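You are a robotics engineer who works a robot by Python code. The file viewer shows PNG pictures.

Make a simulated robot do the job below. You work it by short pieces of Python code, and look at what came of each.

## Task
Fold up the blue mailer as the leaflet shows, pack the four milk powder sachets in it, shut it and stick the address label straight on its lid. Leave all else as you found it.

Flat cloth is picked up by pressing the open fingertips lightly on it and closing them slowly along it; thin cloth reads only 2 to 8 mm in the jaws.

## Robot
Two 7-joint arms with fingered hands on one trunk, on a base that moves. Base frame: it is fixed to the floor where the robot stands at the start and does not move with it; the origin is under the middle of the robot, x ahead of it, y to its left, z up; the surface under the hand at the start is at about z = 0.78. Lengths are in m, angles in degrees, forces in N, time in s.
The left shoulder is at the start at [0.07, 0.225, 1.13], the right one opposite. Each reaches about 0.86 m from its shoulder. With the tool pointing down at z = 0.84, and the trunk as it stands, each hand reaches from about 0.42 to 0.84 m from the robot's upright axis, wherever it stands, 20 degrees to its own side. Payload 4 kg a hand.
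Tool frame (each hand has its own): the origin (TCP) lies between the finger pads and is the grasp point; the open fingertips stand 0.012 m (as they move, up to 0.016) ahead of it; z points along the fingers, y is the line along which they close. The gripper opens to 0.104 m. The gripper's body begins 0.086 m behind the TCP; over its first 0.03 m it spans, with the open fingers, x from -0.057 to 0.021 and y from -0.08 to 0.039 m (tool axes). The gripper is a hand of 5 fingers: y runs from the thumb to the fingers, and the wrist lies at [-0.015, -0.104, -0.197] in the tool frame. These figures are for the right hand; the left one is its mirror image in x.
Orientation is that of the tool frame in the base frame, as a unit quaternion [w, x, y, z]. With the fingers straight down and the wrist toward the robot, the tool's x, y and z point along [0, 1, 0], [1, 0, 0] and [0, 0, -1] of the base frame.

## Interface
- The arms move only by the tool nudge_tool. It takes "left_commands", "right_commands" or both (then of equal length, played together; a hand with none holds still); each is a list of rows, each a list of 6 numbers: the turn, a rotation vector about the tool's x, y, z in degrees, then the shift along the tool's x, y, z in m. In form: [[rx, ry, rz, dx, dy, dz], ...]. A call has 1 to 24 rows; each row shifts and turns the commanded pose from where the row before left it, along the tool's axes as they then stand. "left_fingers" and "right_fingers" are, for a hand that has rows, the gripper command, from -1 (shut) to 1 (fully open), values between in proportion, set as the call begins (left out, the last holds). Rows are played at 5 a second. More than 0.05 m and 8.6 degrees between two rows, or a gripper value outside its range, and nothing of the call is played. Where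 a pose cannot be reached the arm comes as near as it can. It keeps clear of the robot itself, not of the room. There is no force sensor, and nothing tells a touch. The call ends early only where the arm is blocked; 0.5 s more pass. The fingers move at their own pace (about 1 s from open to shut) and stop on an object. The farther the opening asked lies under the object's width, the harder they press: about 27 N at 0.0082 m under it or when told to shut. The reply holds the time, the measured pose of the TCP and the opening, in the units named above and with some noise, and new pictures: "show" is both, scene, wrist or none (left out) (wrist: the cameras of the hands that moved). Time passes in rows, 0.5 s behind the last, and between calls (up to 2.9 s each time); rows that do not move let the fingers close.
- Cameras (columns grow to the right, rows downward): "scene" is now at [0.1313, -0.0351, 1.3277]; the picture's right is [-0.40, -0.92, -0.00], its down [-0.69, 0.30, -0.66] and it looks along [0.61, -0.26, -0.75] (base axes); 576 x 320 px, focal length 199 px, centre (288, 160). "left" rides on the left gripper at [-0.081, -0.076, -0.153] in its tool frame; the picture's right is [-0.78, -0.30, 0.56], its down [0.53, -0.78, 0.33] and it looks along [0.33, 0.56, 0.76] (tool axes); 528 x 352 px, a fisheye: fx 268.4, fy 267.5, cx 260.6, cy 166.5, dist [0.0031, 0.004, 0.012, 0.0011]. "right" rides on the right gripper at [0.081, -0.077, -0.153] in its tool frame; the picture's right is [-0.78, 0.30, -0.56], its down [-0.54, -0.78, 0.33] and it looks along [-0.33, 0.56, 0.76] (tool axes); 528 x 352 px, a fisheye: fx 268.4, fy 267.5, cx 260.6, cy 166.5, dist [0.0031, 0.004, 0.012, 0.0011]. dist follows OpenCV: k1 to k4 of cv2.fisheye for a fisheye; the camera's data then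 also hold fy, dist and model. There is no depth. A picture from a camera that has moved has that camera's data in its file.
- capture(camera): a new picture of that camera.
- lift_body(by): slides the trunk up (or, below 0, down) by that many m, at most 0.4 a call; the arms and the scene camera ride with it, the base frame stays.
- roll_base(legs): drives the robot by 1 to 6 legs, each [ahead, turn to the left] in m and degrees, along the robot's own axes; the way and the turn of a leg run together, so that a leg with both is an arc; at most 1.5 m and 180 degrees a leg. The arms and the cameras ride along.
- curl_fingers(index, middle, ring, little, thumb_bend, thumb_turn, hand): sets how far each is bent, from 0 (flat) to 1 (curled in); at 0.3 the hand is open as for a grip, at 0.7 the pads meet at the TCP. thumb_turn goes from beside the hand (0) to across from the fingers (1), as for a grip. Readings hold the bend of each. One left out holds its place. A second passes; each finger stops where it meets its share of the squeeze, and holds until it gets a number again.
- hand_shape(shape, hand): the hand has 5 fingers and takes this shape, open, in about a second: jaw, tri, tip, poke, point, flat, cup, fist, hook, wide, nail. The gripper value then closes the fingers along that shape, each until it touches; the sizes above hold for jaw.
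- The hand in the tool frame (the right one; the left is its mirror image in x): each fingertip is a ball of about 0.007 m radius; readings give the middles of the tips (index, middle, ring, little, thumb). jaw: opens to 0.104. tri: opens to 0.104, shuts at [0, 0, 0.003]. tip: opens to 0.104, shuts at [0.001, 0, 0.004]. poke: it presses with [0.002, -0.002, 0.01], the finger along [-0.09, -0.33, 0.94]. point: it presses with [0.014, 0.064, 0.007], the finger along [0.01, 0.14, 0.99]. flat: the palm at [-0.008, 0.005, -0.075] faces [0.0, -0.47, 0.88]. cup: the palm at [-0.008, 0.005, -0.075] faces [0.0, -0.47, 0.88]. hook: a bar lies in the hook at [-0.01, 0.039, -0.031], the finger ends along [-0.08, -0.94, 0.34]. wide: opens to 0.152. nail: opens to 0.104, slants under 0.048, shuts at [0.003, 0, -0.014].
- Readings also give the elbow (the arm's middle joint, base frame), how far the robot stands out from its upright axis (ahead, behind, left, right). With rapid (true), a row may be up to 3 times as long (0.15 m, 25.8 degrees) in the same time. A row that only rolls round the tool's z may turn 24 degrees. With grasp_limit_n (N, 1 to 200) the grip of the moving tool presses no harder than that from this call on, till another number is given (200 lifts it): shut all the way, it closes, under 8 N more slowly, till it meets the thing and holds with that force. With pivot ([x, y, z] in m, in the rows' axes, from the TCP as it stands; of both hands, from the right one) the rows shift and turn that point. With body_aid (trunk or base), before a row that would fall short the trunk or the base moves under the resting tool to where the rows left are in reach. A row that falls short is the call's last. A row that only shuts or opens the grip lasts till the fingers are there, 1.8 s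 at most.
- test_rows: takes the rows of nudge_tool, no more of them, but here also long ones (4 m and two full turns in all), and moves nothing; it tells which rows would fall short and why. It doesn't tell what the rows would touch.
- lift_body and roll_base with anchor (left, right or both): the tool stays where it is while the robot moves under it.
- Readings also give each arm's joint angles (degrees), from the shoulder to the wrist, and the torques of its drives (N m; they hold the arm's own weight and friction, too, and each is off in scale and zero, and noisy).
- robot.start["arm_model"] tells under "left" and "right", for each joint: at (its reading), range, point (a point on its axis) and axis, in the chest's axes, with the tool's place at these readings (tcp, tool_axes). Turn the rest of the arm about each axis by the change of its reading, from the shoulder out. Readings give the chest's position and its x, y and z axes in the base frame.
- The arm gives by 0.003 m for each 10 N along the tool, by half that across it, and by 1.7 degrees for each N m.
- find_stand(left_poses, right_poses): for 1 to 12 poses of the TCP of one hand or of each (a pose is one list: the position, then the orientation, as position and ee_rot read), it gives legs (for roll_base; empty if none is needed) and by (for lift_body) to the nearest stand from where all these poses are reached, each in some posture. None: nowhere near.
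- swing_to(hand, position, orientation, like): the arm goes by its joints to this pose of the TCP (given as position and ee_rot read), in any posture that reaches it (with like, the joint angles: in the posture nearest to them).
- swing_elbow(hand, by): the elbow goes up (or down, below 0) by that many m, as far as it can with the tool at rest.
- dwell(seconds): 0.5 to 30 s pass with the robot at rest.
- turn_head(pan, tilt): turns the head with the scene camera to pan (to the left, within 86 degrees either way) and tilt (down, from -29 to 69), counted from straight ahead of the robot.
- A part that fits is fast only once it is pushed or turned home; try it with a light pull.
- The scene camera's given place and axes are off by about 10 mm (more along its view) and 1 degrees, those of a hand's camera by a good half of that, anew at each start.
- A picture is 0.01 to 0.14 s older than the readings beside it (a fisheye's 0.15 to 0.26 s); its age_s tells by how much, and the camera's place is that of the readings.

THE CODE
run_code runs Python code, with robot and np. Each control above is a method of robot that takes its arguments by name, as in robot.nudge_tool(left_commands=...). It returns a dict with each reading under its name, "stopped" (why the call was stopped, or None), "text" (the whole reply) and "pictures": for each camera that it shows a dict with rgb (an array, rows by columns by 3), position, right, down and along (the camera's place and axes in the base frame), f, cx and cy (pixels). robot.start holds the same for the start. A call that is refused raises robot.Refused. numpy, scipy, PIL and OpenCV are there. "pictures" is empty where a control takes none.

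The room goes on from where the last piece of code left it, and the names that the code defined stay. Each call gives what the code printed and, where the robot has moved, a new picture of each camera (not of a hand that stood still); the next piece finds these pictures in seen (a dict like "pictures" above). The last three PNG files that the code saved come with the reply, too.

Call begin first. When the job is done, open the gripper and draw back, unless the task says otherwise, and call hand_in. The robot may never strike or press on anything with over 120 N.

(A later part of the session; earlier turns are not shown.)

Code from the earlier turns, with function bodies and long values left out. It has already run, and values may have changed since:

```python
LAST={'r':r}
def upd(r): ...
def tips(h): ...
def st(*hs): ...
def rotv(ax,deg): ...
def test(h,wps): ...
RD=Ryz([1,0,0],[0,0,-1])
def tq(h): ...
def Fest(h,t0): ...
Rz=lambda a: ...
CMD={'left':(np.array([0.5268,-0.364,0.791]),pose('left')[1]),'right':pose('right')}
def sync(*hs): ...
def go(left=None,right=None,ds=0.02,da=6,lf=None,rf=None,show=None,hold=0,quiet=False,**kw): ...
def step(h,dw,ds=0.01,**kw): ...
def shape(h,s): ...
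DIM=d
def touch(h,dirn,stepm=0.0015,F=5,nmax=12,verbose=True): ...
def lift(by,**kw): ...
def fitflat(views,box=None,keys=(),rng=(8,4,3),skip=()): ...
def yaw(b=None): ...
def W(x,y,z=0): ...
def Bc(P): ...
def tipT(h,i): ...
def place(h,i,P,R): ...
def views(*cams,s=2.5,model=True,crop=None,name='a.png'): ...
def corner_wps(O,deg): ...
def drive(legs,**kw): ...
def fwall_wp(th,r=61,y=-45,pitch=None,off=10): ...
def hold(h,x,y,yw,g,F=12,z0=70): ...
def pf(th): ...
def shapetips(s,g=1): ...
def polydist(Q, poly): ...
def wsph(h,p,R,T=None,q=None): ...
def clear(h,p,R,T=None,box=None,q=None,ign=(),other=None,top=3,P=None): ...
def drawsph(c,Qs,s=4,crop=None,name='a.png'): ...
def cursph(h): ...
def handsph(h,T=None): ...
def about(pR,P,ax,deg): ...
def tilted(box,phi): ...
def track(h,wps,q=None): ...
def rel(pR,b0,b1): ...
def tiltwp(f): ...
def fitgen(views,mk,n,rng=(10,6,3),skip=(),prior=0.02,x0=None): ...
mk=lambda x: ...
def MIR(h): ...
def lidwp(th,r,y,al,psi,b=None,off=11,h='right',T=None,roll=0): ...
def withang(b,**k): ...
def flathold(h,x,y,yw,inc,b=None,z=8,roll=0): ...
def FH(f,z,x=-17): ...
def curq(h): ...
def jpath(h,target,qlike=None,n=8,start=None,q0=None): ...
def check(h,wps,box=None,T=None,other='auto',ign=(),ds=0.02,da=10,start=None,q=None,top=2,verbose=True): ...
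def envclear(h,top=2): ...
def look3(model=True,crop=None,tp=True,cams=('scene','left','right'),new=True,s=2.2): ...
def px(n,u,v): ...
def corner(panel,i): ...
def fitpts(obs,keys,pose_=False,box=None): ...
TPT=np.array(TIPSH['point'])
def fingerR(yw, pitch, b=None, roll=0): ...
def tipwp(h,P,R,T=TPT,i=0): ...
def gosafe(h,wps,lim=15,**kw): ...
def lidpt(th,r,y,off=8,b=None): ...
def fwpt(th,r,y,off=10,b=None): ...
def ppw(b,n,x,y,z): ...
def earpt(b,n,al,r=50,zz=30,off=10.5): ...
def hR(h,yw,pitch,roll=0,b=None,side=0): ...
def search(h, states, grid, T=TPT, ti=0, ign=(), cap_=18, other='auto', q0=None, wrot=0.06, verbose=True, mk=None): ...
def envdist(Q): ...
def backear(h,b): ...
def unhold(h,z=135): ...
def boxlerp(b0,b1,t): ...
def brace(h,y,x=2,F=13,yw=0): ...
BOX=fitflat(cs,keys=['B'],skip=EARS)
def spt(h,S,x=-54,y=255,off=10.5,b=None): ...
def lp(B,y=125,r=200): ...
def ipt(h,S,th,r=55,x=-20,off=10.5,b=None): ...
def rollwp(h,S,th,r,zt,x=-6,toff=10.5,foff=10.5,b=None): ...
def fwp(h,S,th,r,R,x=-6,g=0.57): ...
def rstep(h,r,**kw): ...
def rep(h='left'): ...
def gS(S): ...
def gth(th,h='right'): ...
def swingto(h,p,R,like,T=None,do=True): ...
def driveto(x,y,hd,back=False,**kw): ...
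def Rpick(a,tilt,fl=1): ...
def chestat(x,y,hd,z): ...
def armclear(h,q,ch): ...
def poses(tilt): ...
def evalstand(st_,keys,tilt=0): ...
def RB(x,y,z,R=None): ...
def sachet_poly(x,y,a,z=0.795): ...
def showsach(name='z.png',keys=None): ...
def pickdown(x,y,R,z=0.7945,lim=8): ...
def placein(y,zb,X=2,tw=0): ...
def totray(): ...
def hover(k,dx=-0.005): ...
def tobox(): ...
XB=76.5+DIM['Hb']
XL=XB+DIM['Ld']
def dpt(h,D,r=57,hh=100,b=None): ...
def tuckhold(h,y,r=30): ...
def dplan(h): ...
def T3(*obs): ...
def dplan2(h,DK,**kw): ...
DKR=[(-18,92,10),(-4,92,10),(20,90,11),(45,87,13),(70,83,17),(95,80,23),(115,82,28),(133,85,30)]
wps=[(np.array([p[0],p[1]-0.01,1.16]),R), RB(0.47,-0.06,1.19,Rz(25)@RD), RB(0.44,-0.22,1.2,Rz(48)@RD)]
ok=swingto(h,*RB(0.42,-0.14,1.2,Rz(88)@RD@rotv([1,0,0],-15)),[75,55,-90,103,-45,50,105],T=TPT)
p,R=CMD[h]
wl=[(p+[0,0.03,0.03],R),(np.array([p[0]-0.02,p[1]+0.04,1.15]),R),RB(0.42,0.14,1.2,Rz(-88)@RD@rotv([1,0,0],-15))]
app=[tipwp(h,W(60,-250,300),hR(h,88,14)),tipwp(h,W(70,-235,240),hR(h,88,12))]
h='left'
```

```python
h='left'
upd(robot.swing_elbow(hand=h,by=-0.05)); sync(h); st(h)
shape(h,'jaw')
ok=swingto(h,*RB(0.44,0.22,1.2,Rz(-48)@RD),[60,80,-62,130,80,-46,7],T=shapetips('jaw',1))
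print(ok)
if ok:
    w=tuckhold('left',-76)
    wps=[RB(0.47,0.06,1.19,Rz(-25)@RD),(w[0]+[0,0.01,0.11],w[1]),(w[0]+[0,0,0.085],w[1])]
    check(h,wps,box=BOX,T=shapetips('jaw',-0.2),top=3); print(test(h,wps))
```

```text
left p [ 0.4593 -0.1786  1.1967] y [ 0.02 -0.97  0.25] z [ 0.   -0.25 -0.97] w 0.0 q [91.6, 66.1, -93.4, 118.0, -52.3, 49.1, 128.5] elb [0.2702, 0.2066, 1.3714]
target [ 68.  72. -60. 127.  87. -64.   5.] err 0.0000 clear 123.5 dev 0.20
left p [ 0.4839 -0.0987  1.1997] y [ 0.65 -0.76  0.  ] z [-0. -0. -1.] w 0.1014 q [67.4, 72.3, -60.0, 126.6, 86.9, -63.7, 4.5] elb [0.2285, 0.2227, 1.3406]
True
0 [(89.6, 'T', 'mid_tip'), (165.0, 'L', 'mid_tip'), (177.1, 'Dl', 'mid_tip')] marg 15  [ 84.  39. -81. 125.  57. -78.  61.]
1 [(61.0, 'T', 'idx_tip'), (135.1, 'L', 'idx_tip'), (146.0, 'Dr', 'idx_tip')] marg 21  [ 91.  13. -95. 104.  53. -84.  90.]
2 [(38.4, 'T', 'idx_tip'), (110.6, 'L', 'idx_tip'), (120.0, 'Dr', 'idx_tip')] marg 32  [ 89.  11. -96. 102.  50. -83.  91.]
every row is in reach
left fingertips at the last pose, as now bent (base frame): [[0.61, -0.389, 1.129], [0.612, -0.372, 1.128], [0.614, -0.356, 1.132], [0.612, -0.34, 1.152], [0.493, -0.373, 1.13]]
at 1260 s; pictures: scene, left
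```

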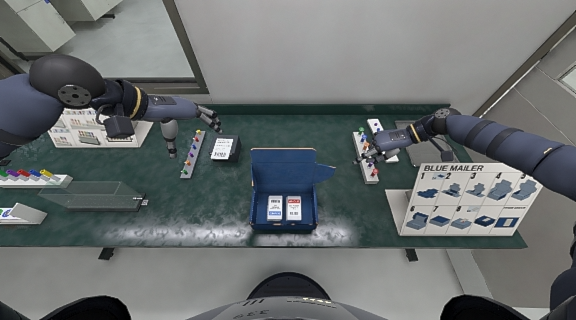

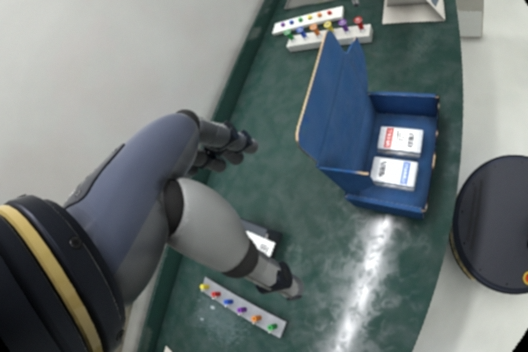

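```python
h='left'
go(left=[(None,None)],lf=-0.2,quiet=True)
gosafe(h,wps,ds=0.03,da=7); st(h); sync(h)
cs=look3()
```

```text
left [ 0.5109 -0.2596  1.1892] err [ 0.8 -0.2 -0.8] marg 19 [(377, 'disp', 'rng_tip'), (391, 'tank', 'arm'), (398, 'table', 'idx_tip')]
left [ 0.553  -0.3692  1.159 ] err [ 0.9 -1.2  1.3] marg 17 [(366, 'leaflet', 'idx_tip'), (368, 'table', 'idx_tip'), (393, 'rack', 'idx_tip')]
left [ 0.5535 -0.3765  1.1339] err [1.4 1.5 1.2] marg 19 [(342, 'table', 'idx_tip'), (352, 'leaflet', 'idx_tip'), (370, 'rack', 'idx_tip')]
left p [ 0.5535 -0.3765  1.1339] y [ 1.   -0.09  0.  ] z [ 0.  0. -1.] w 0.0398 q [74.1, 10.5, -78.3, 102.5, 39.3, -96.2, 78.7] elb [0.4298, -0.0501, 1.2692]
at 1266 s; pictures: scene, left, a.png, b.png, c.png
```

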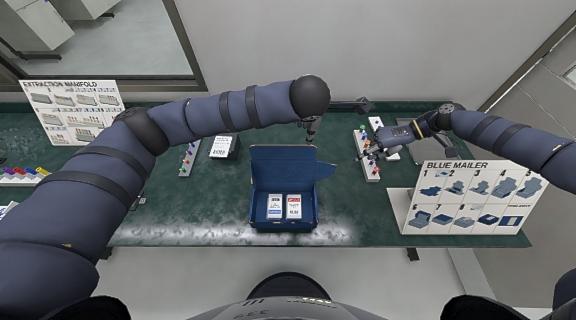

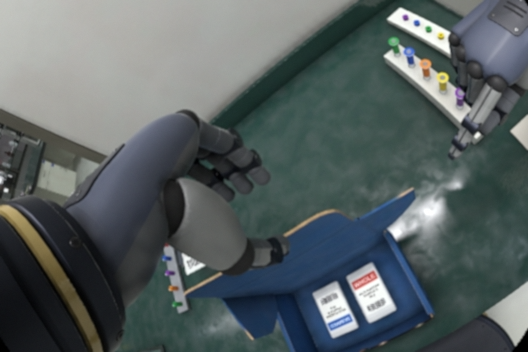

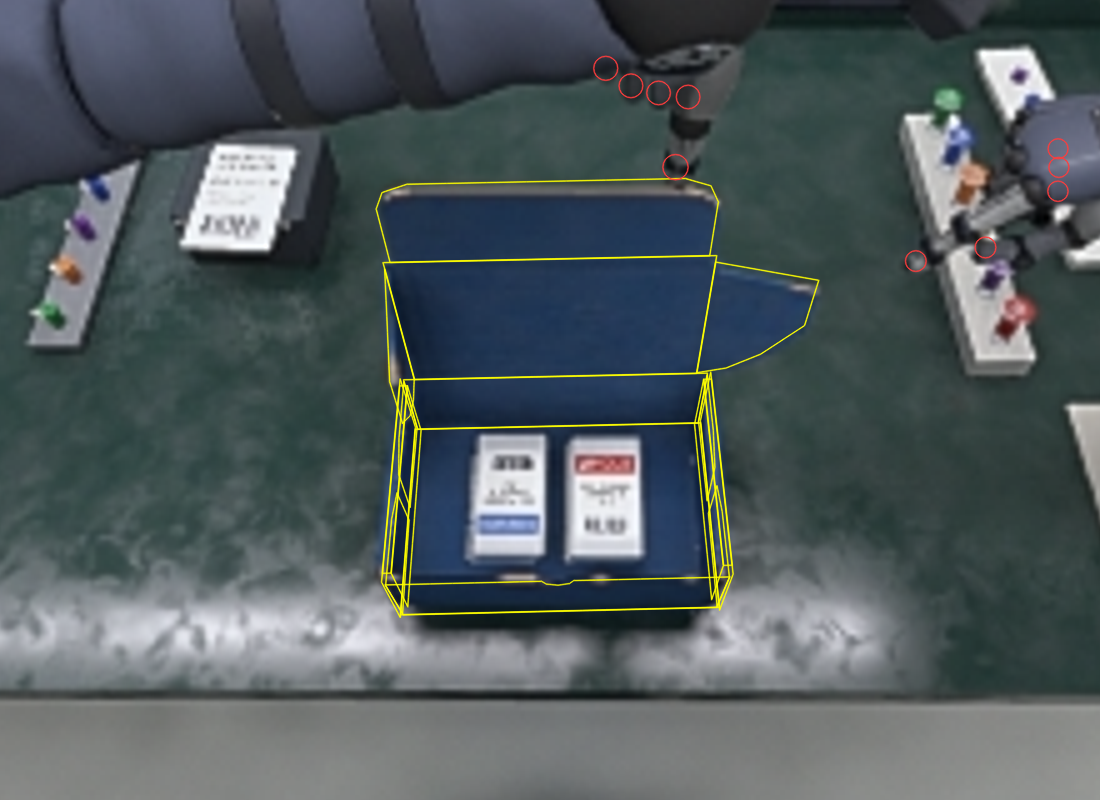

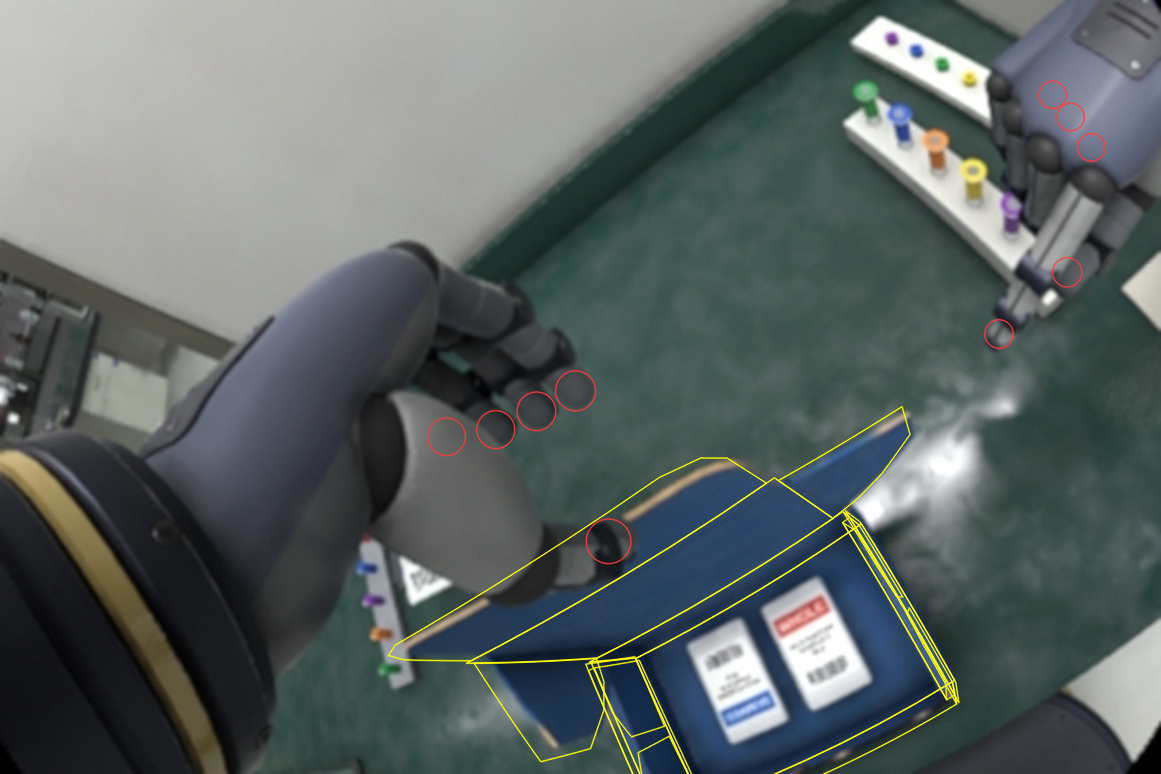

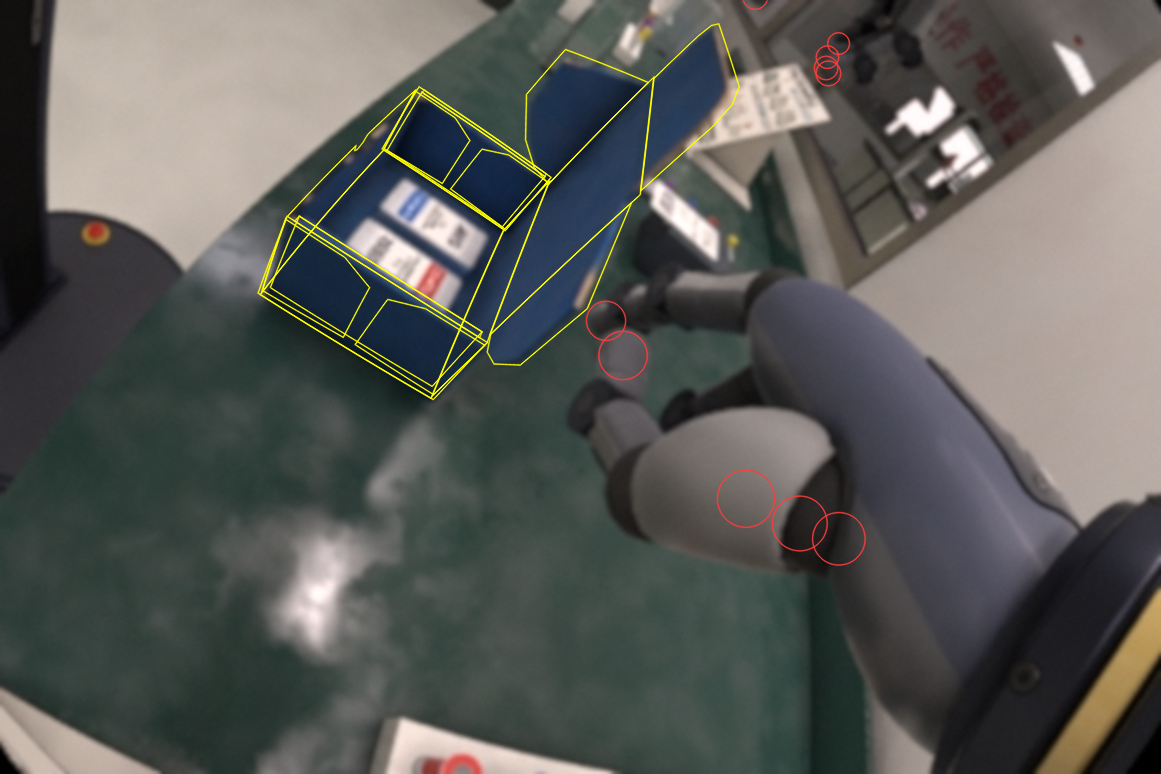

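```python
h='left'; w=tuckhold('left',-76)
go(left=[(w[0]+[-0.001,0,0],w[1])],ds=0.012)
go(left=[(None,None)],lf=-1,grasp_limit_n=24,hold=2); st(h); print(Bc(tips(h)))
t0L=touch(h,[0,0,-1],F=6,nmax=4)
h='right'
sw,bs=dplan2('right',DKR)
app=[tipwp(h,W(108,-215,195),hR(h,92,10)),sw[0]]
check(h,app,box=BOX,T=TPT,top=3)
gosafe(h,app,ds=0.015)
cs=look3()
```

```text
left at [ 0.5493 -0.3792  1.0442] err mm [-1.8 -1.2 -3.5] deg 0.2 w 0.0398 marg 27
left at [ 0.5499 -0.3797  1.0468] err mm [-1.2 -1.7 -0.9] deg 0.2 w 0.0001 marg 27
left p [ 0.5499 -0.3797  1.0468] y [ 1.   -0.09  0.  ] z [-0. -0. -1.] w 0.0001 q [66.2, 10.9, -84.9, 99.0, 30.3, -88.2, 81.5] elb [0.4143, -0.0457, 1.2322]
[[ 89.8 -84.4 258.3]
 [ 90.2 -67.4 261.1]
 [ 90.2 -49.8 262.4]
 [ 90.6 -35.3 276.5]
 [ 77.6 -77.  260.4]]
  [ 0.5502 -0.3796  1.0465] lag 0.3 [0.4 0.7 3.1] tipz [1.0414 1.0432 1.0455 1.0595 1.0435]
  [ 0.5495 -0.3799  1.0465] lag 1.8 [0.9 1.3 4.9] tipz [1.0414 1.0447 1.0455 1.0595 1.0435]
  [ 0.5499 -0.3798  1.0456] lag 2.4 [0.  2.3 8.5] tipz [1.0406 1.0437 1.0444 1.0584 1.0426]
0 [(31.8, 'Dr', 'idx_tip'), (57.6, 'leaflet', 'cam'), (100.2, 'L', 'idx_tip')] marg 46  [ 62.  45. -81.  58. -51.  69.  82.]
1 [(16.1, 'Dr', 'idx_tip'), (49.1, 'L', 'idx_tip'), (61.8, 'T', 'idx_d')] marg 47  [ 60.  41. -79.  61. -55.  65.  87.]
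right [ 0.5906 -0.5789  0.9687] err [ 1.2 -0.9  0.8] marg 48 [(57, 'leaflet', 'cam'), (146, 'rack', 'thb_p'), (192, 'table', 'idx_tip')]
right [ 0.5922 -0.5245  0.9526] err [ 0.4 -1.1 -0.2] marg 54 [(83, 'leaflet', 'cam'), (157, 'rack', 'thb_p'), (175, 'table', 'idx_tip')]
at 1275 s; pictures: scene, right, left, a.png, b.png, c.png
```

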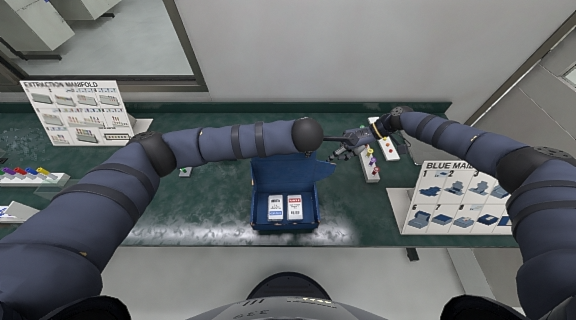

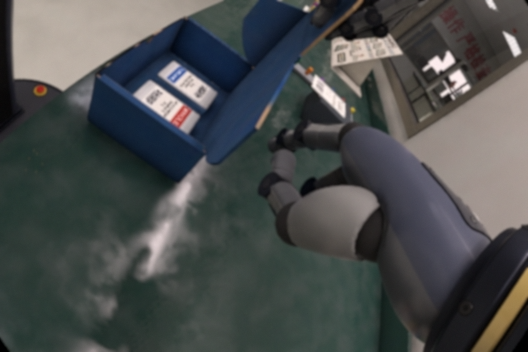

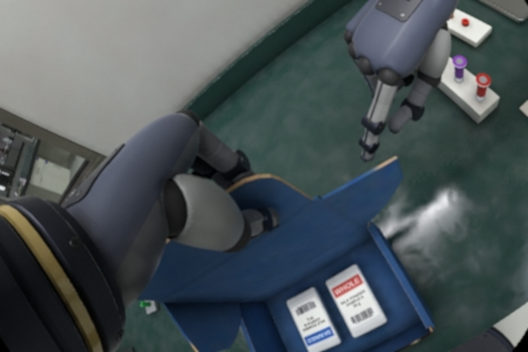

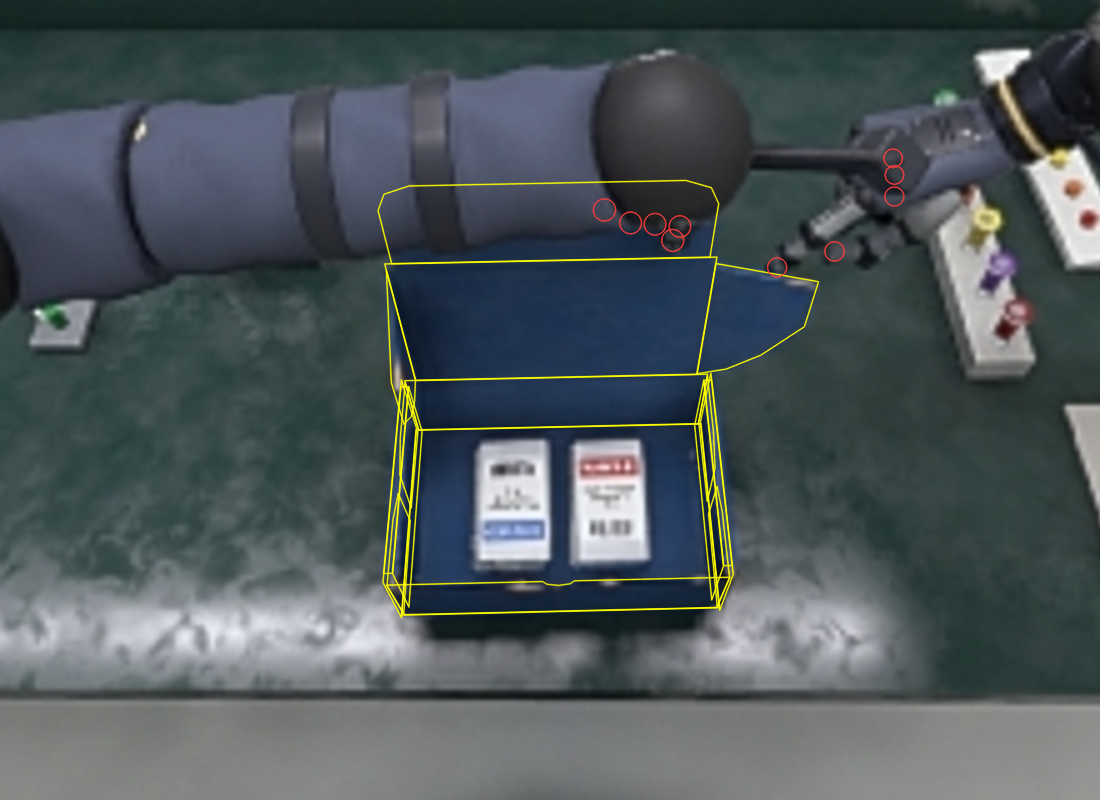

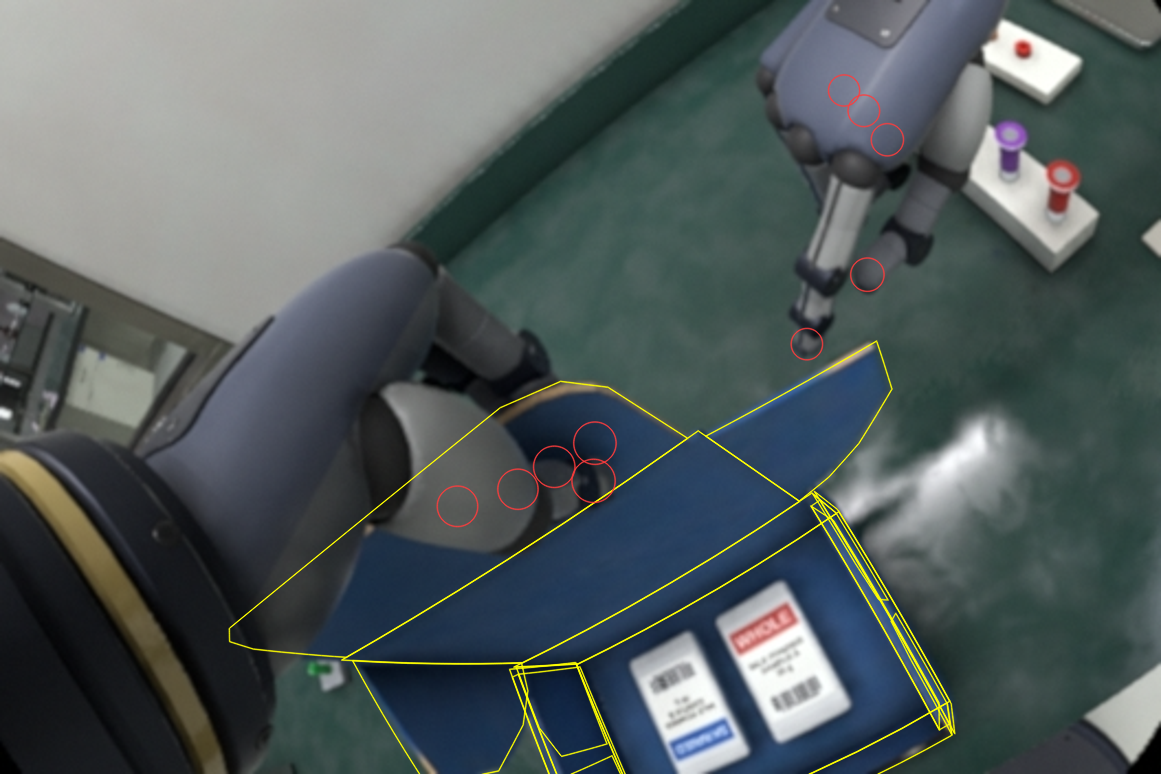

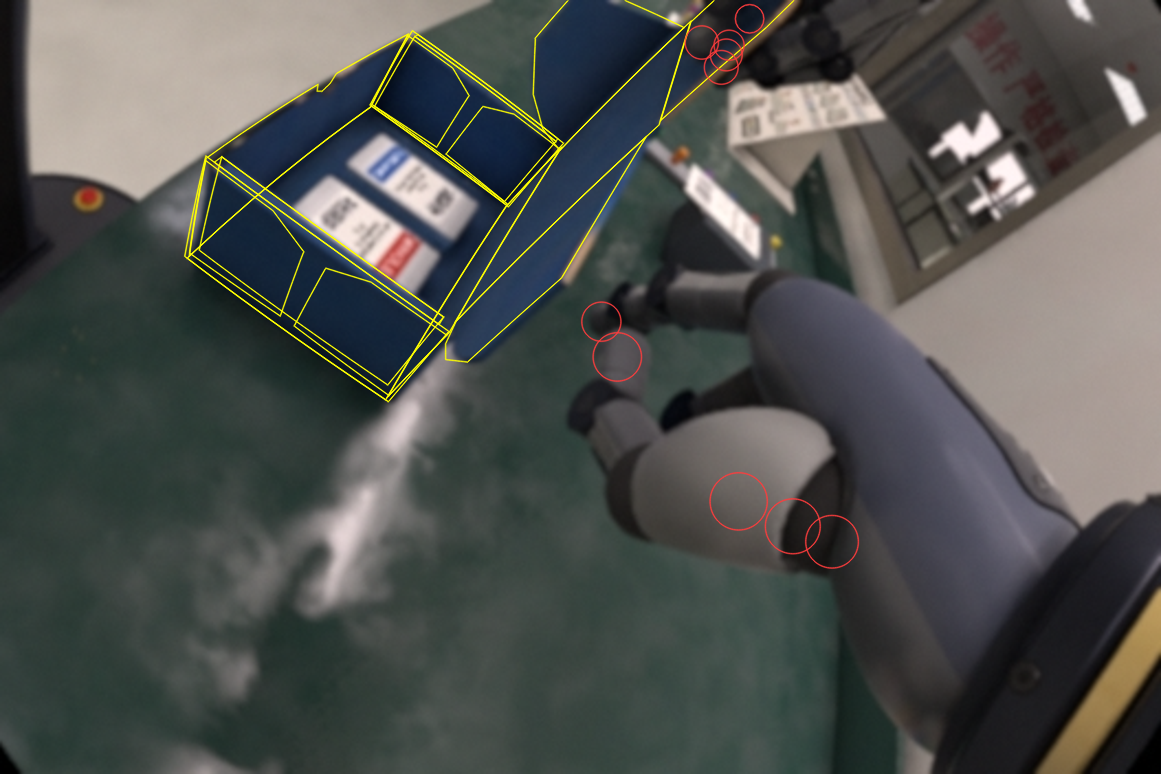

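```python
BOX['O']=BOX['O']+[-0.002,-0.003,0]
h='right'; sw,bs=dplan2('right',DKR)
go(right=sw[1:5],ds=0.008,da=4); BOX['ang']['Dr']=70
print(Fest('left',t0L).round(1), Bc(tips('right'))[0], Bc(tips('left'))[[0,4]])
cs=look3()
```

```text
right at [ 0.5042 -0.5065  0.9478] err mm [ 1.4 -1.6 -0.3] deg 0.1 w 0.0962 marg 56
[0.7 1.4 7. ] [  33.5 -141.4  182.7] [[ 91.7 -80.2 257.1]
 [ 79.7 -74.9 259. ]]
at 1278 s; pictures: scene, right, a.png, b.png, c.png
```

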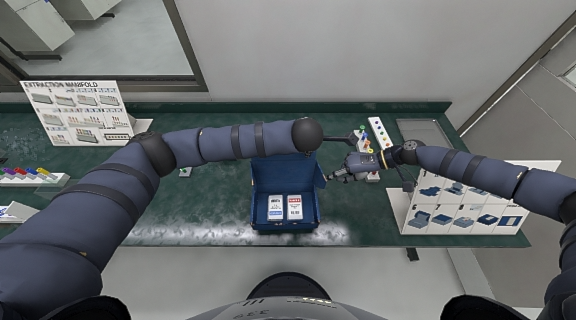

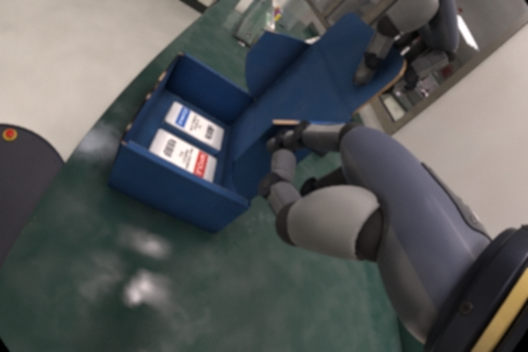

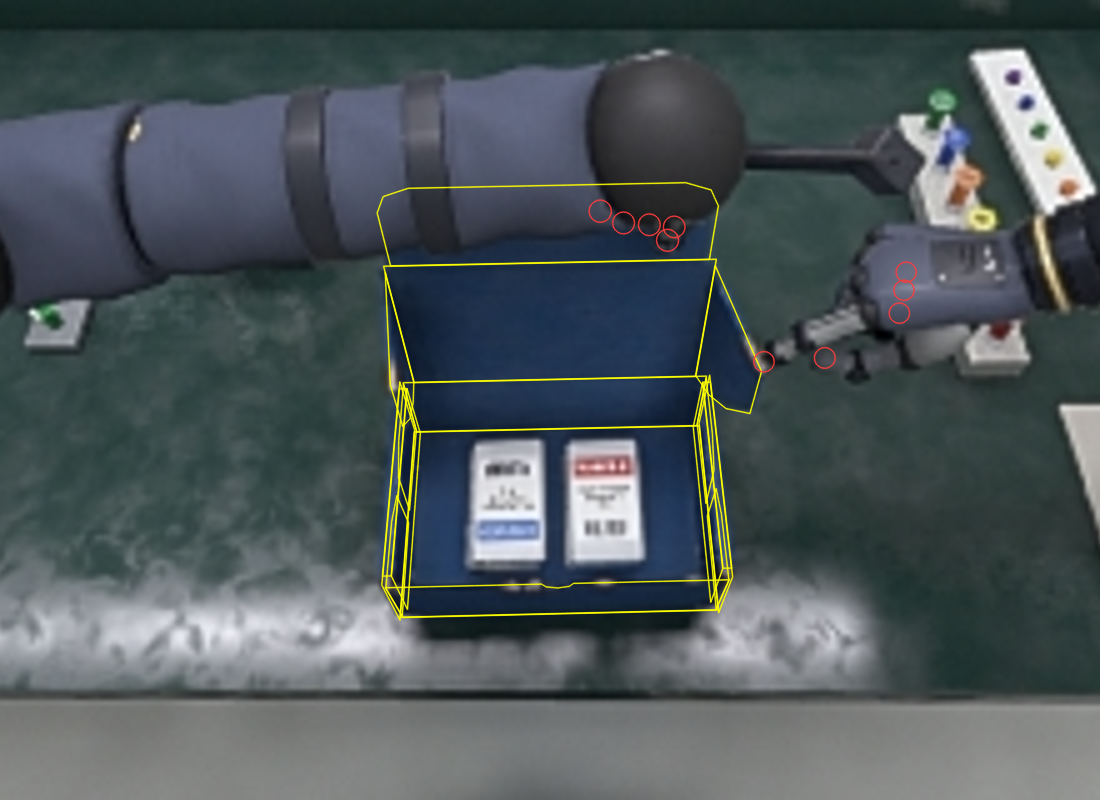

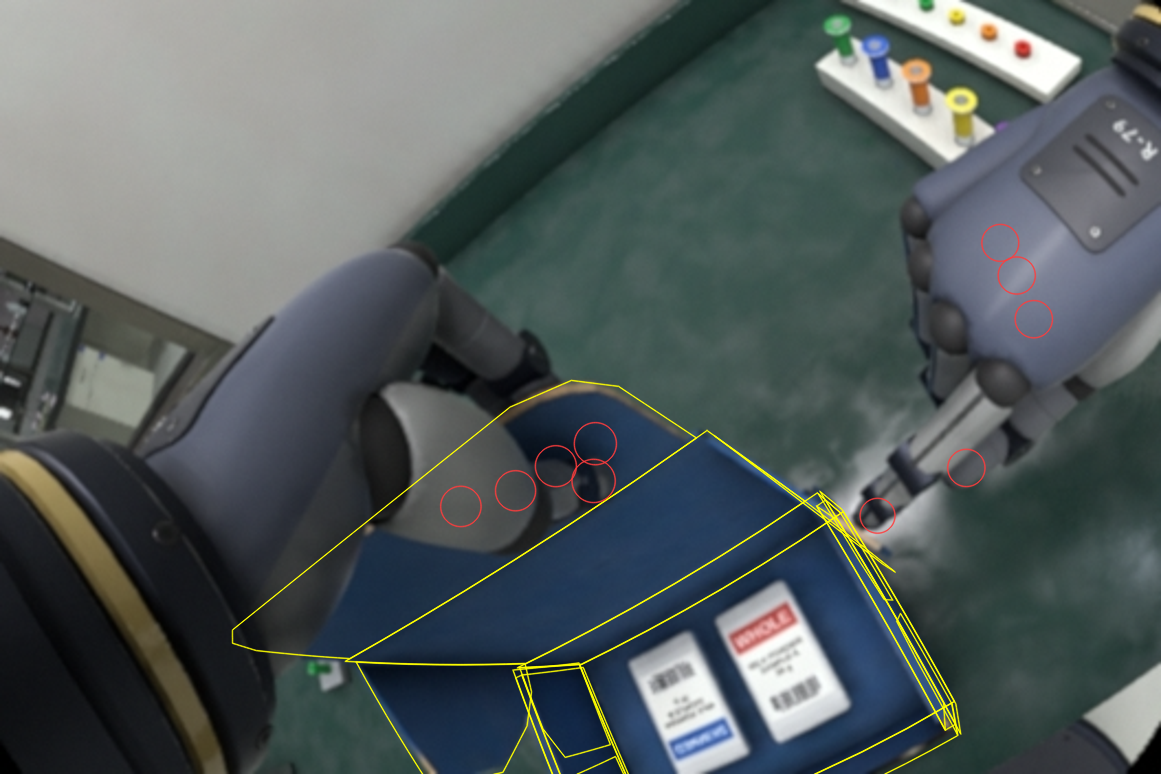

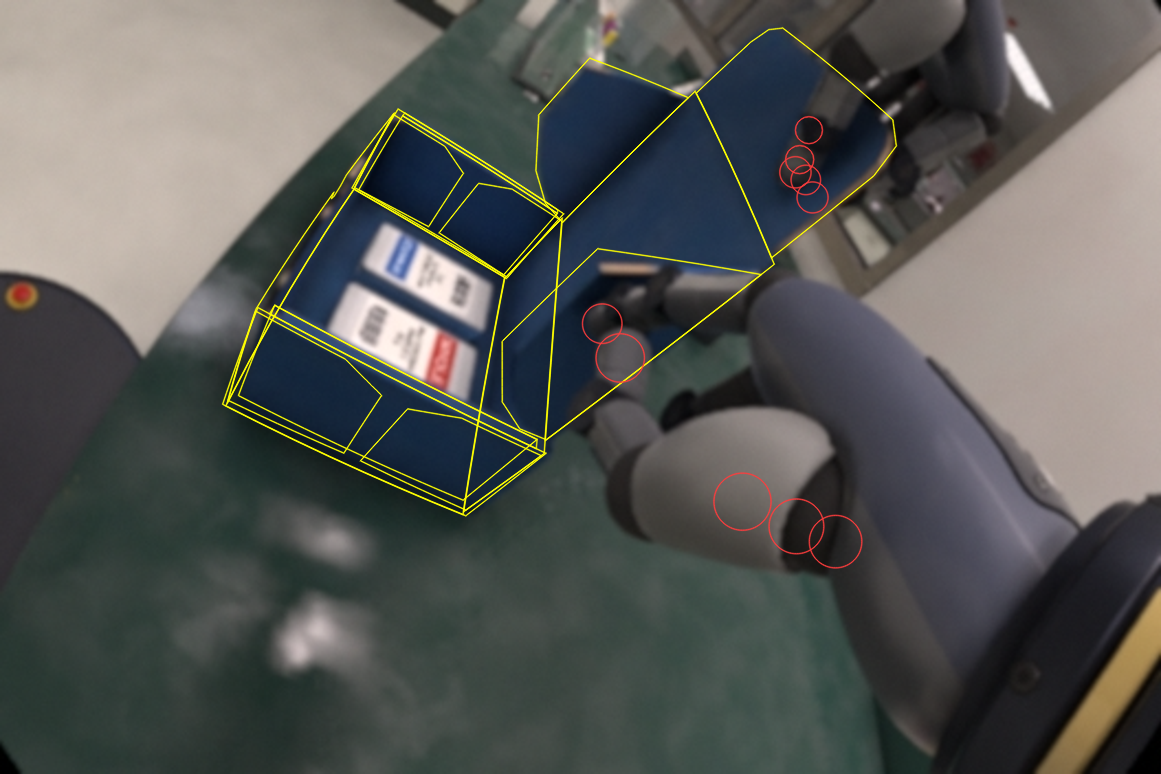

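```python
go(right=sw[5:8],ds=0.008,da=4,hold=12)
print(Fest('left',t0L).round(1), Bc(tips('right'))[0], Bc(tips('left'))[[0,4]])
go(right=[sw[6],sw[5],sw[4],tipwp(h,dpt(h,60)[0]+[0,-0.01,0],hR(h,83,17))],ds=0.012,da=5)
BOX['ang']['Dr']=93
cs=look3()
```

```text
right at [ 0.5052 -0.4387  0.9349] err mm [-1.3 -0.2 -0.2] deg 0.1 w 0.0 marg 63
[2.4 1.2 6.5] [ 33.  -77.7 182.9] [[ 90.3 -80.5 258.4]
 [ 79.  -73.9 259.8]]
right at [ 0.5076 -0.5255  0.9478] err mm [-1.  -2.3 -0.1] deg 0.4 w 0.0 marg 58
at 1285 s; pictures: scene, right, a.png, b.png, c.png
```

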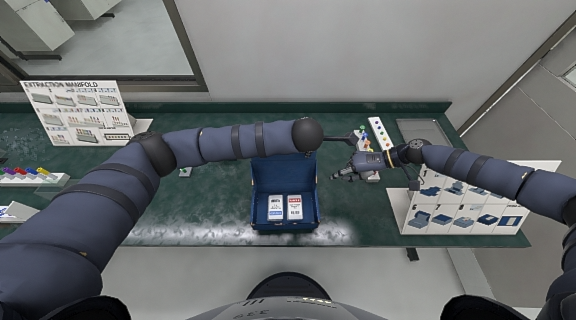

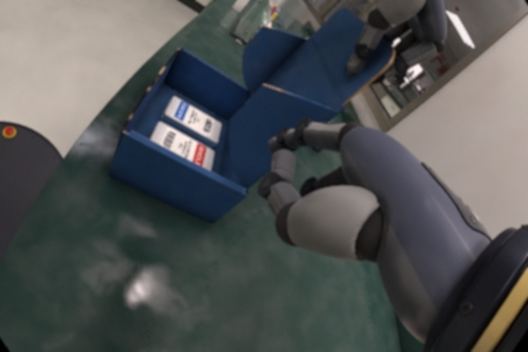

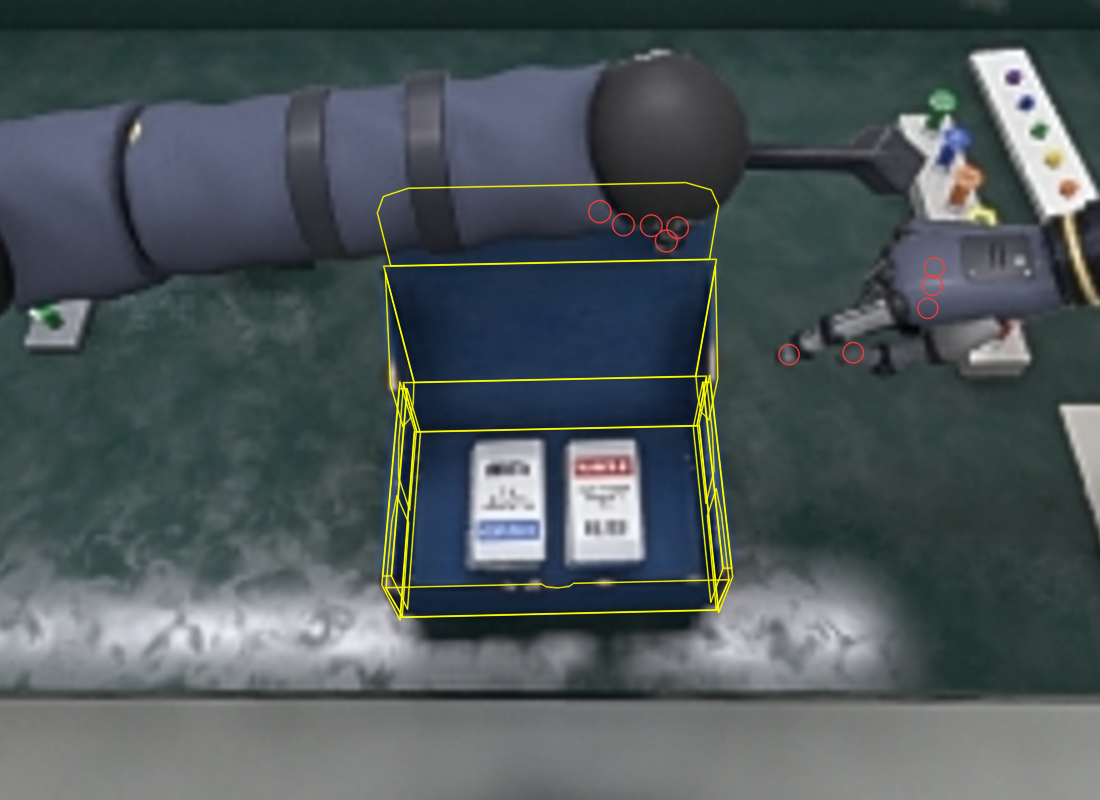

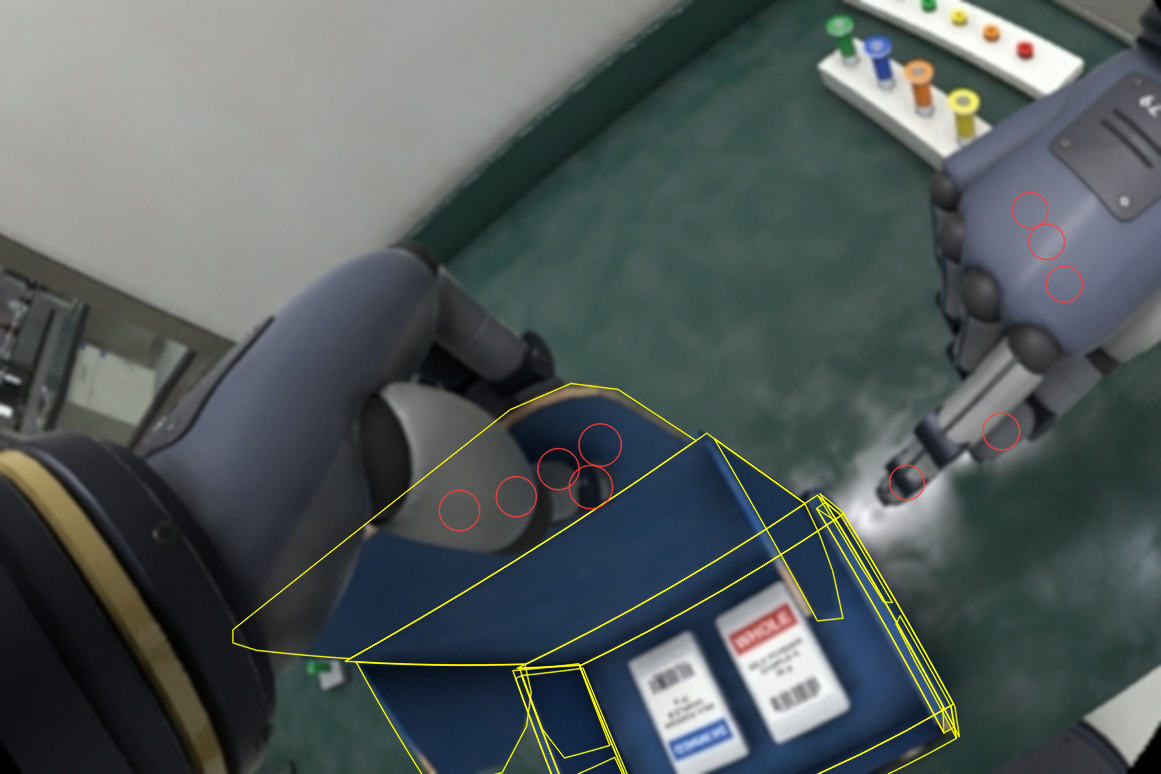

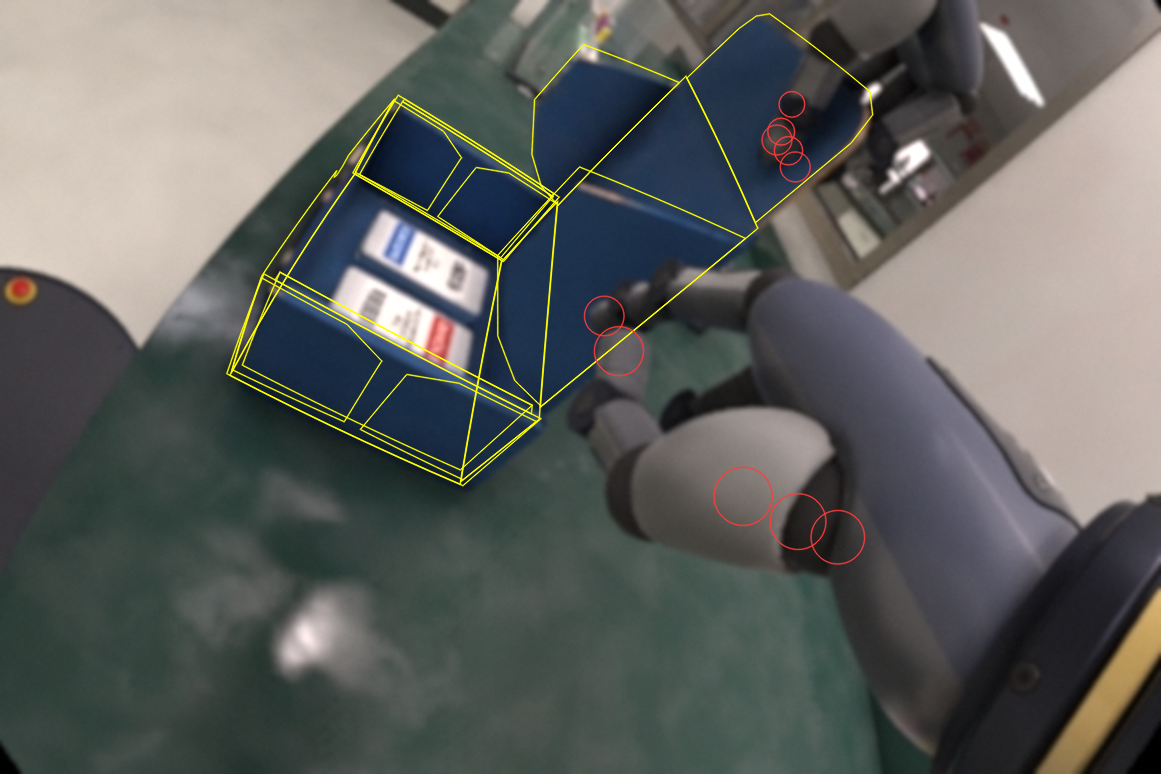

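```python
BOX['ang']['Dr']=94; BOX['ang']['Dl']=97
print(XB,XL,DIM); print(TPT)
print(Bc(ppw(BOX,'L',XL,0,0)),Bc(ppw(BOX,'L',XB,0,0)),Bc(ppw(BOX,'T',XL+76,0,0)))
print(LAST['r'].keys())
```

```text
157.5406547087998 307.03929058089415 {'a': 76.5, 'b': 120.0, 'Hf': np.float64(80.4781761046829), 'wb': 118.0, 'e': np.float64(71.44506629515544), 'e0': 3.0, 'Hs': 84.0, 'so': 78.5, 'st': 6.0, 'Hi': np.float64(78.11032153733584), 'si': np.float64(72.41169900583333), 'Hb': np.float64(81.04065470879979), 'Ld': np.float64(149.49863587209435), 'lw': 109.5, 'D': np.float64(72.7468767938928), 'T': np.float64(75.98087527178066), 'tw': np.float64(104.86735474848562), 'sy': np.float64(114.2677954414873), 'sx': np.float64(39.952781022983736)}
[[ 0.0143  0.0624  0.0003]
 [-0.0095 -0.0064 -0.0571]
 [-0.0255 -0.0094 -0.0622]
 [-0.037  -0.0095 -0.0669]
 [ 0.0182  0.0301 -0.0275]]
[ 84.5   0.  230.4] [79.3  0.  81. ] [ 87.2   0.  306.4]
dict_keys(['stopped', 'text', 'time', 'left_position', 'left_ee_rot', 'left_width', 'left_shape', 'left_bend', 'left_fingertips', 'left_joint angles', 'left_joint torques', 'left_elbow', 'right_position', 'right_ee_rot', 'right_width', 'right_shape', 'right_bend', 'right_fingertips', 'right_joint angles', 'right_joint torques', 'right_elbow', "right joints allow a turn about the tool's z of", 'trunk travel left (down, up)', 'robot x, y, heading', 'stands out', 'chest position', 'chest axes', 'head pan, tilt', 'pictures'])
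at 1285 s; pictures: none, as the robot has not moved
```

```python
TJ=shapetips('jaw',1)
def pullwp(T,r,y,pitch,yaw=0,h='left'):
    b=withang(BOX,T=max(T,0)); bb=withang(BOX,T=T)
    return tipwp(h,ppw(bb,'T',XL+r,y,-10.5),hR(h,yaw,pitch),TJ,1),b
for ys in (-30,0,25):
    print('support y',ys)
    sts=[(ppw(BOX,'L',XL-d,ys,7.5),withang(BOX,T=T)) for d,T in ((6,0),(10,45),(16,80),(24,105))]
    grid=[(yw,pt,rl,sd) for yw in (20,35,50,65) for pt in (60,75,90) for rl in (0,) for sd in (-60,-30,0,30,60)]
    oth=np.vstack([wsph('left',*pullwp(T,60,ys,pt)[0],TJ)[0] for T,pt in ((45,5),(80,15),(105,25))])
    search('right',sts,grid,ign=[('idx_tip','L'),('idx_tip','T'),('idx_d','L')],other=oth,cap_=14)
```

```text
support y -30
0 (20, 60, 0, -60) ([(-1.8, 'other', 'mid_p'), (0.7, 'Ml', 'cam')], 11, array([  18.,    1.,  -80.,   67.,  -86., -104.,   79.]))
1 (20, 60, 0, -60) ([(-2.9, 'Ml', 'cam'), (-1.3, 'Il', 'cam')], 18, array([ 12.,  -1., -69.,  66., -96., -97.,  80.]))
2 (35, 75, 0, -30) ([(-2.6, 'other', 'idx_p'), (-1.3, 'Dr', 'lit_p')], 14, array([-12.,  -9., -12.,  73.,  -6.,  50., -15.]))
3 (35, 75, 0, -30) ([(-2.4, 'T', 'idx_p'), (-1.3, 'Dr', 'lit_p')], 17, array([-11.,  -6., -17.,  71.,   3.,  52., -20.]))
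support y 0
0 (20, 60, 0, -60) ([(-1.8, 'other', 'mid_p'), (3.1, 'Ml', 'cam')], 9, array([  20.,   -4.,  -83.,   61.,  -84., -106.,   80.]))
1 (20, 60, 0, -60) ([(-0.1, 'Ml', 'cam'), (0.4, 'other', 'idx_p')], 16, array([ 14.,  -6., -71.,  60., -95., -99.,  81.]))
2 (65, 75, 0, -60) ([(-0.2, 'other', 'idx_p'), (1.7, 'F', 'cam')], 14, array([ -8.,  -9., -14.,  65.,  -7.,  58., -21.]))
3 (65, 75, 0, -60) ([(-0.6, 'F', 'cuff'), (1.3, 'T', 'idx_p')], 17, array([ -5.,  -6., -21.,  63.,   2.,  59., -25.]))
support y 25
0 (35, 60, 0, 0) ([(2.7, 'Dr', 'palm'), (6.0, 'other', 'idx_p')], 31, array([ -9.,   8., -25.,  92., -29.,  20.,  32.]))
1 (35, 60, 0, 0) ([(0.8, 'Dr', 'palm'), (5.4, 'other', 'idx_p')], 31, array([ -9.,   8., -25.,  91., -27.,  20.,  31.]))
2 (35, 60, 0, 0) ([(-2.3, 'T', 'idx_p'), (-1.2, 'Dr', 'palm')], 31, array([ -8.,   8., -25.,  89., -25.,  21.,  29.]))
3 (50, 75, 0, -30) ([(-1.7, 'T', 'idx_p'), (2.7, 'F', 'wrist')], 19, array([ -6.,  -4., -20.,  68., -10.,  50.,  -5.]))
at 1285 s; pictures: none, as the robot has not moved
```

```python
def tuckwp(T,L,pitch,r=52,y=-15,h='left',yaw=5):
    b=withang(BOX,T=T,L=L); R=BOX['R']@rotv([0,1,0],-pitch)@BOX['R'].T@hR(h,yaw,0)
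    return (ppw(b,'T',XL+r,y,-1.5)-R[:,2]*0.004,R),b
TK=[(0,0,10),(8,2,22),(18,4,34),(30,6,45),(45,8,56),(60,10,65),(75,11,73),(90,12,82),(105,12,92)]
for y in (-15,20):
    P=[tuckwp(*k,y=y) for k in TK]
    print(P[-1][0][1][:,2].round(2))
    check('left',[p[0] for p in P],box=[p[1] for p in P],T=shapetips('jaw',-0.9),ign=[('tip','T')],top=3)
    print(test('left',[p[0] for p in P]))
print(LAST['r']['left_bend'], LAST['r']['chest position'])
```

```text
[1.   0.   0.03]
0 [(6.7, 'T', 'lit_d'), (44.1, 'L', 'thb_tip'), (99.7, 'Dr', 'idx_tip')] marg 25  [ 67.  22. -88. 113.  21. -90.  85.]
1 [(6.2, 'T', 'lit_d'), (43.7, 'L', 'thb_tip'), (100.0, 'Dr', 'idx_tip')] marg 20  [ 61.  22. -91. 118.   2. -95.  87.]
2 [(6.2, 'T', 'lit_d'), (43.7, 'L', 'thb_tip'), (100.0, 'Dr', 'idx_tip')] marg 19  [ 48.  21. -89. 120. -23. -96.  82.]
3 [(6.9, 'T', 'lit_d'), (44.3, 'L', 'thb_tip'), (99.4, 'Dr', 'idx_tip')] marg 26  [ 32.  21. -85. 118. -47. -89.  77.]
4 [(8.7, 'T', 'lit_d'), (45.4, 'L', 'thb_tip'), (97.0, 'Dr', 'idx_tip')] marg 31  [ 20.  21. -81. 113. -69. -80.  81.]
5 [(11.5, 'T', 'lit_d'), (45.1, 'L', 'idx_tip'), (92.8, 'Dr', 'idx_tip')] marg 39  [ 12.  20. -78. 105. -87. -76.  90.]
6 [(13.2, 'T', 'thb_d'), (43.8, 'L', 'idx_tip'), (87.0, 'Dr', 'thb_d')] marg 38  [   9.   18.  -77.   97. -100.  -77.   99.]
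7 [(10.4, 'T', 'thb_d'), (42.6, 'L', 'mid_tip'), (80.9, 'Dl', 'lit_tip')] marg 33  [   9.   15.  -77.   85. -111.  -82.  109.]
8 [(8.4, 'T', 'thb_d'), (41.7, 'L', 'mid_tip'), (50.8, 'F', 'cuff')] marg 23  [  12.   11.  -78.   70. -118.  -92.  118.]
every row is in reach
left fingertips at the last pose, as now bent (base frame): [[0.468, -0.327, 0.991], [0.467, -0.309, 0.993], [0.464, -0.292, 0.992], [0.451, -0.277, 0.992], [0.467, -0.319, 0.98]]
[1.   0.   0.03]
0 [(6.7, 'T', 'lit_d'), (44.1, 'L', 'thb_tip'), (83.8, 'Dl', 'rng_tip')] marg 27  [ 66.  28. -87. 117.  21. -88.  83.]
1 [(6.2, 'T', 'lit_d'), (43.7, 'L', 'thb_tip'), (84.1, 'Dl', 'rng_tip')] marg 21  [ 59.  28. -89. 123.   1. -92.  86.]
2 [(6.2, 'T', 'lit_d'), (43.7, 'L', 'thb_tip'), (84.1, 'Dl', 'rng_tip')] marg 20  [ 46.  28. -88. 124. -23. -93.  82.]
3 [(6.9, 'T', 'lit_d'), (44.3, 'L', 'thb_tip'), (83.4, 'Dl', 'rng_tip')] marg 21  [ 31.  28. -83. 123. -47. -87.  78.]
4 [(8.7, 'T', 'lit_d'), (45.4, 'L', 'thb_tip'), (80.2, 'Dl', 'rng_tip')] marg 27  [ 19.  27. -80. 117. -69. -79.  83.]
5 [(11.5, 'T', 'lit_d'), (45.1, 'L', 'idx_tip'), (74.2, 'Dl', 'lit_tip')] marg 35  [ 11.  25. -77. 109. -87. -75.  92.]
6 [(13.2, 'T', 'thb_d'), (43.8, 'L', 'idx_tip'), (64.7, 'Dl', 'lit_tip')] marg 39  [   8.   23.  -75.  100. -100.  -76.  101.]
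7 [(10.4, 'T', 'thb_d'), (42.6, 'L', 'mid_tip'), (53.8, 'Dl', 'lit_tip')] marg 33  [   8.   20.  -76.   89. -111.  -82.  111.]
8 [(8.4, 'T', 'thb_d'), (41.7, 'L', 'mid_tip'), (43.1, 'Dl', 'lit_tip')] marg 24  [  11.   16.  -77.   74. -119.  -91.  120.]
every row is in reach
left fingertips at the last pose, as now bent (base frame): [[0.468, -0.292, 0.991], [0.467, -0.274, 0.993], [0.464, -0.257, 0.992], [0.451, -0.242, 0.992], [0.467, -0.284, 0.98]]
[0.7, 0.71, 0.71, 0.72, 0.7, 1.0] [0.0381, -0.3085, 1.361]
at 1285 s; pictures: scene
```

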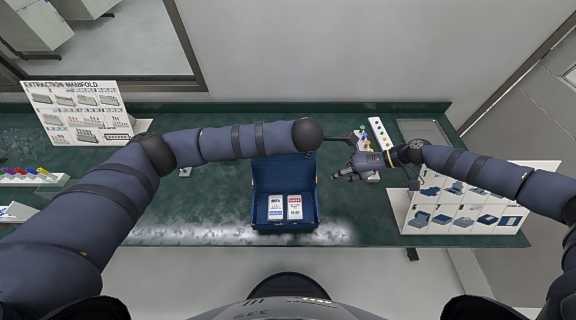

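```python
h='left'
step(h,[0,0,0.003],quiet=True)
go(left=[(None,None)],lf=-0.35,hold=2,quiet=True); sync(h)
P=[tuckwp(*k,y=-12) for k in TK]
p0,R0=P[0][0]
go(left=[(np.array([CMD[h][0][0],CMD[h][0][1],p0[2]]),None),(p0,R0)],ds=0.012,da=4)
sync(h); go(left=[(p0,R0)],quiet=True)
go(left=[(None,None)],lf=-1,grasp_limit_n=27,hold=2); print(Bc(tips(h)))
t0L=tq(h)
cs=look3()
```

```text
left at [ 0.5496 -0.3178  1.0703] err mm [-0.6 -0.8  0.6] deg 0.3 w 0.0324 marg 26
left at [ 0.5507 -0.3159  1.0687] err mm [ 0.5  1.1 -1. ] deg 0.3 w 0.0 marg 26
[[ 92.8 -16.5 282.7]
 [ 92.9  -1.2 283.9]
 [ 91.1  16.1 286.2]
 [ 90.3  32.  298. ]
 [ 80.5 -11.3 281.9]]
at 1293 s; pictures: scene, left, a.png, b.png, c.png
```

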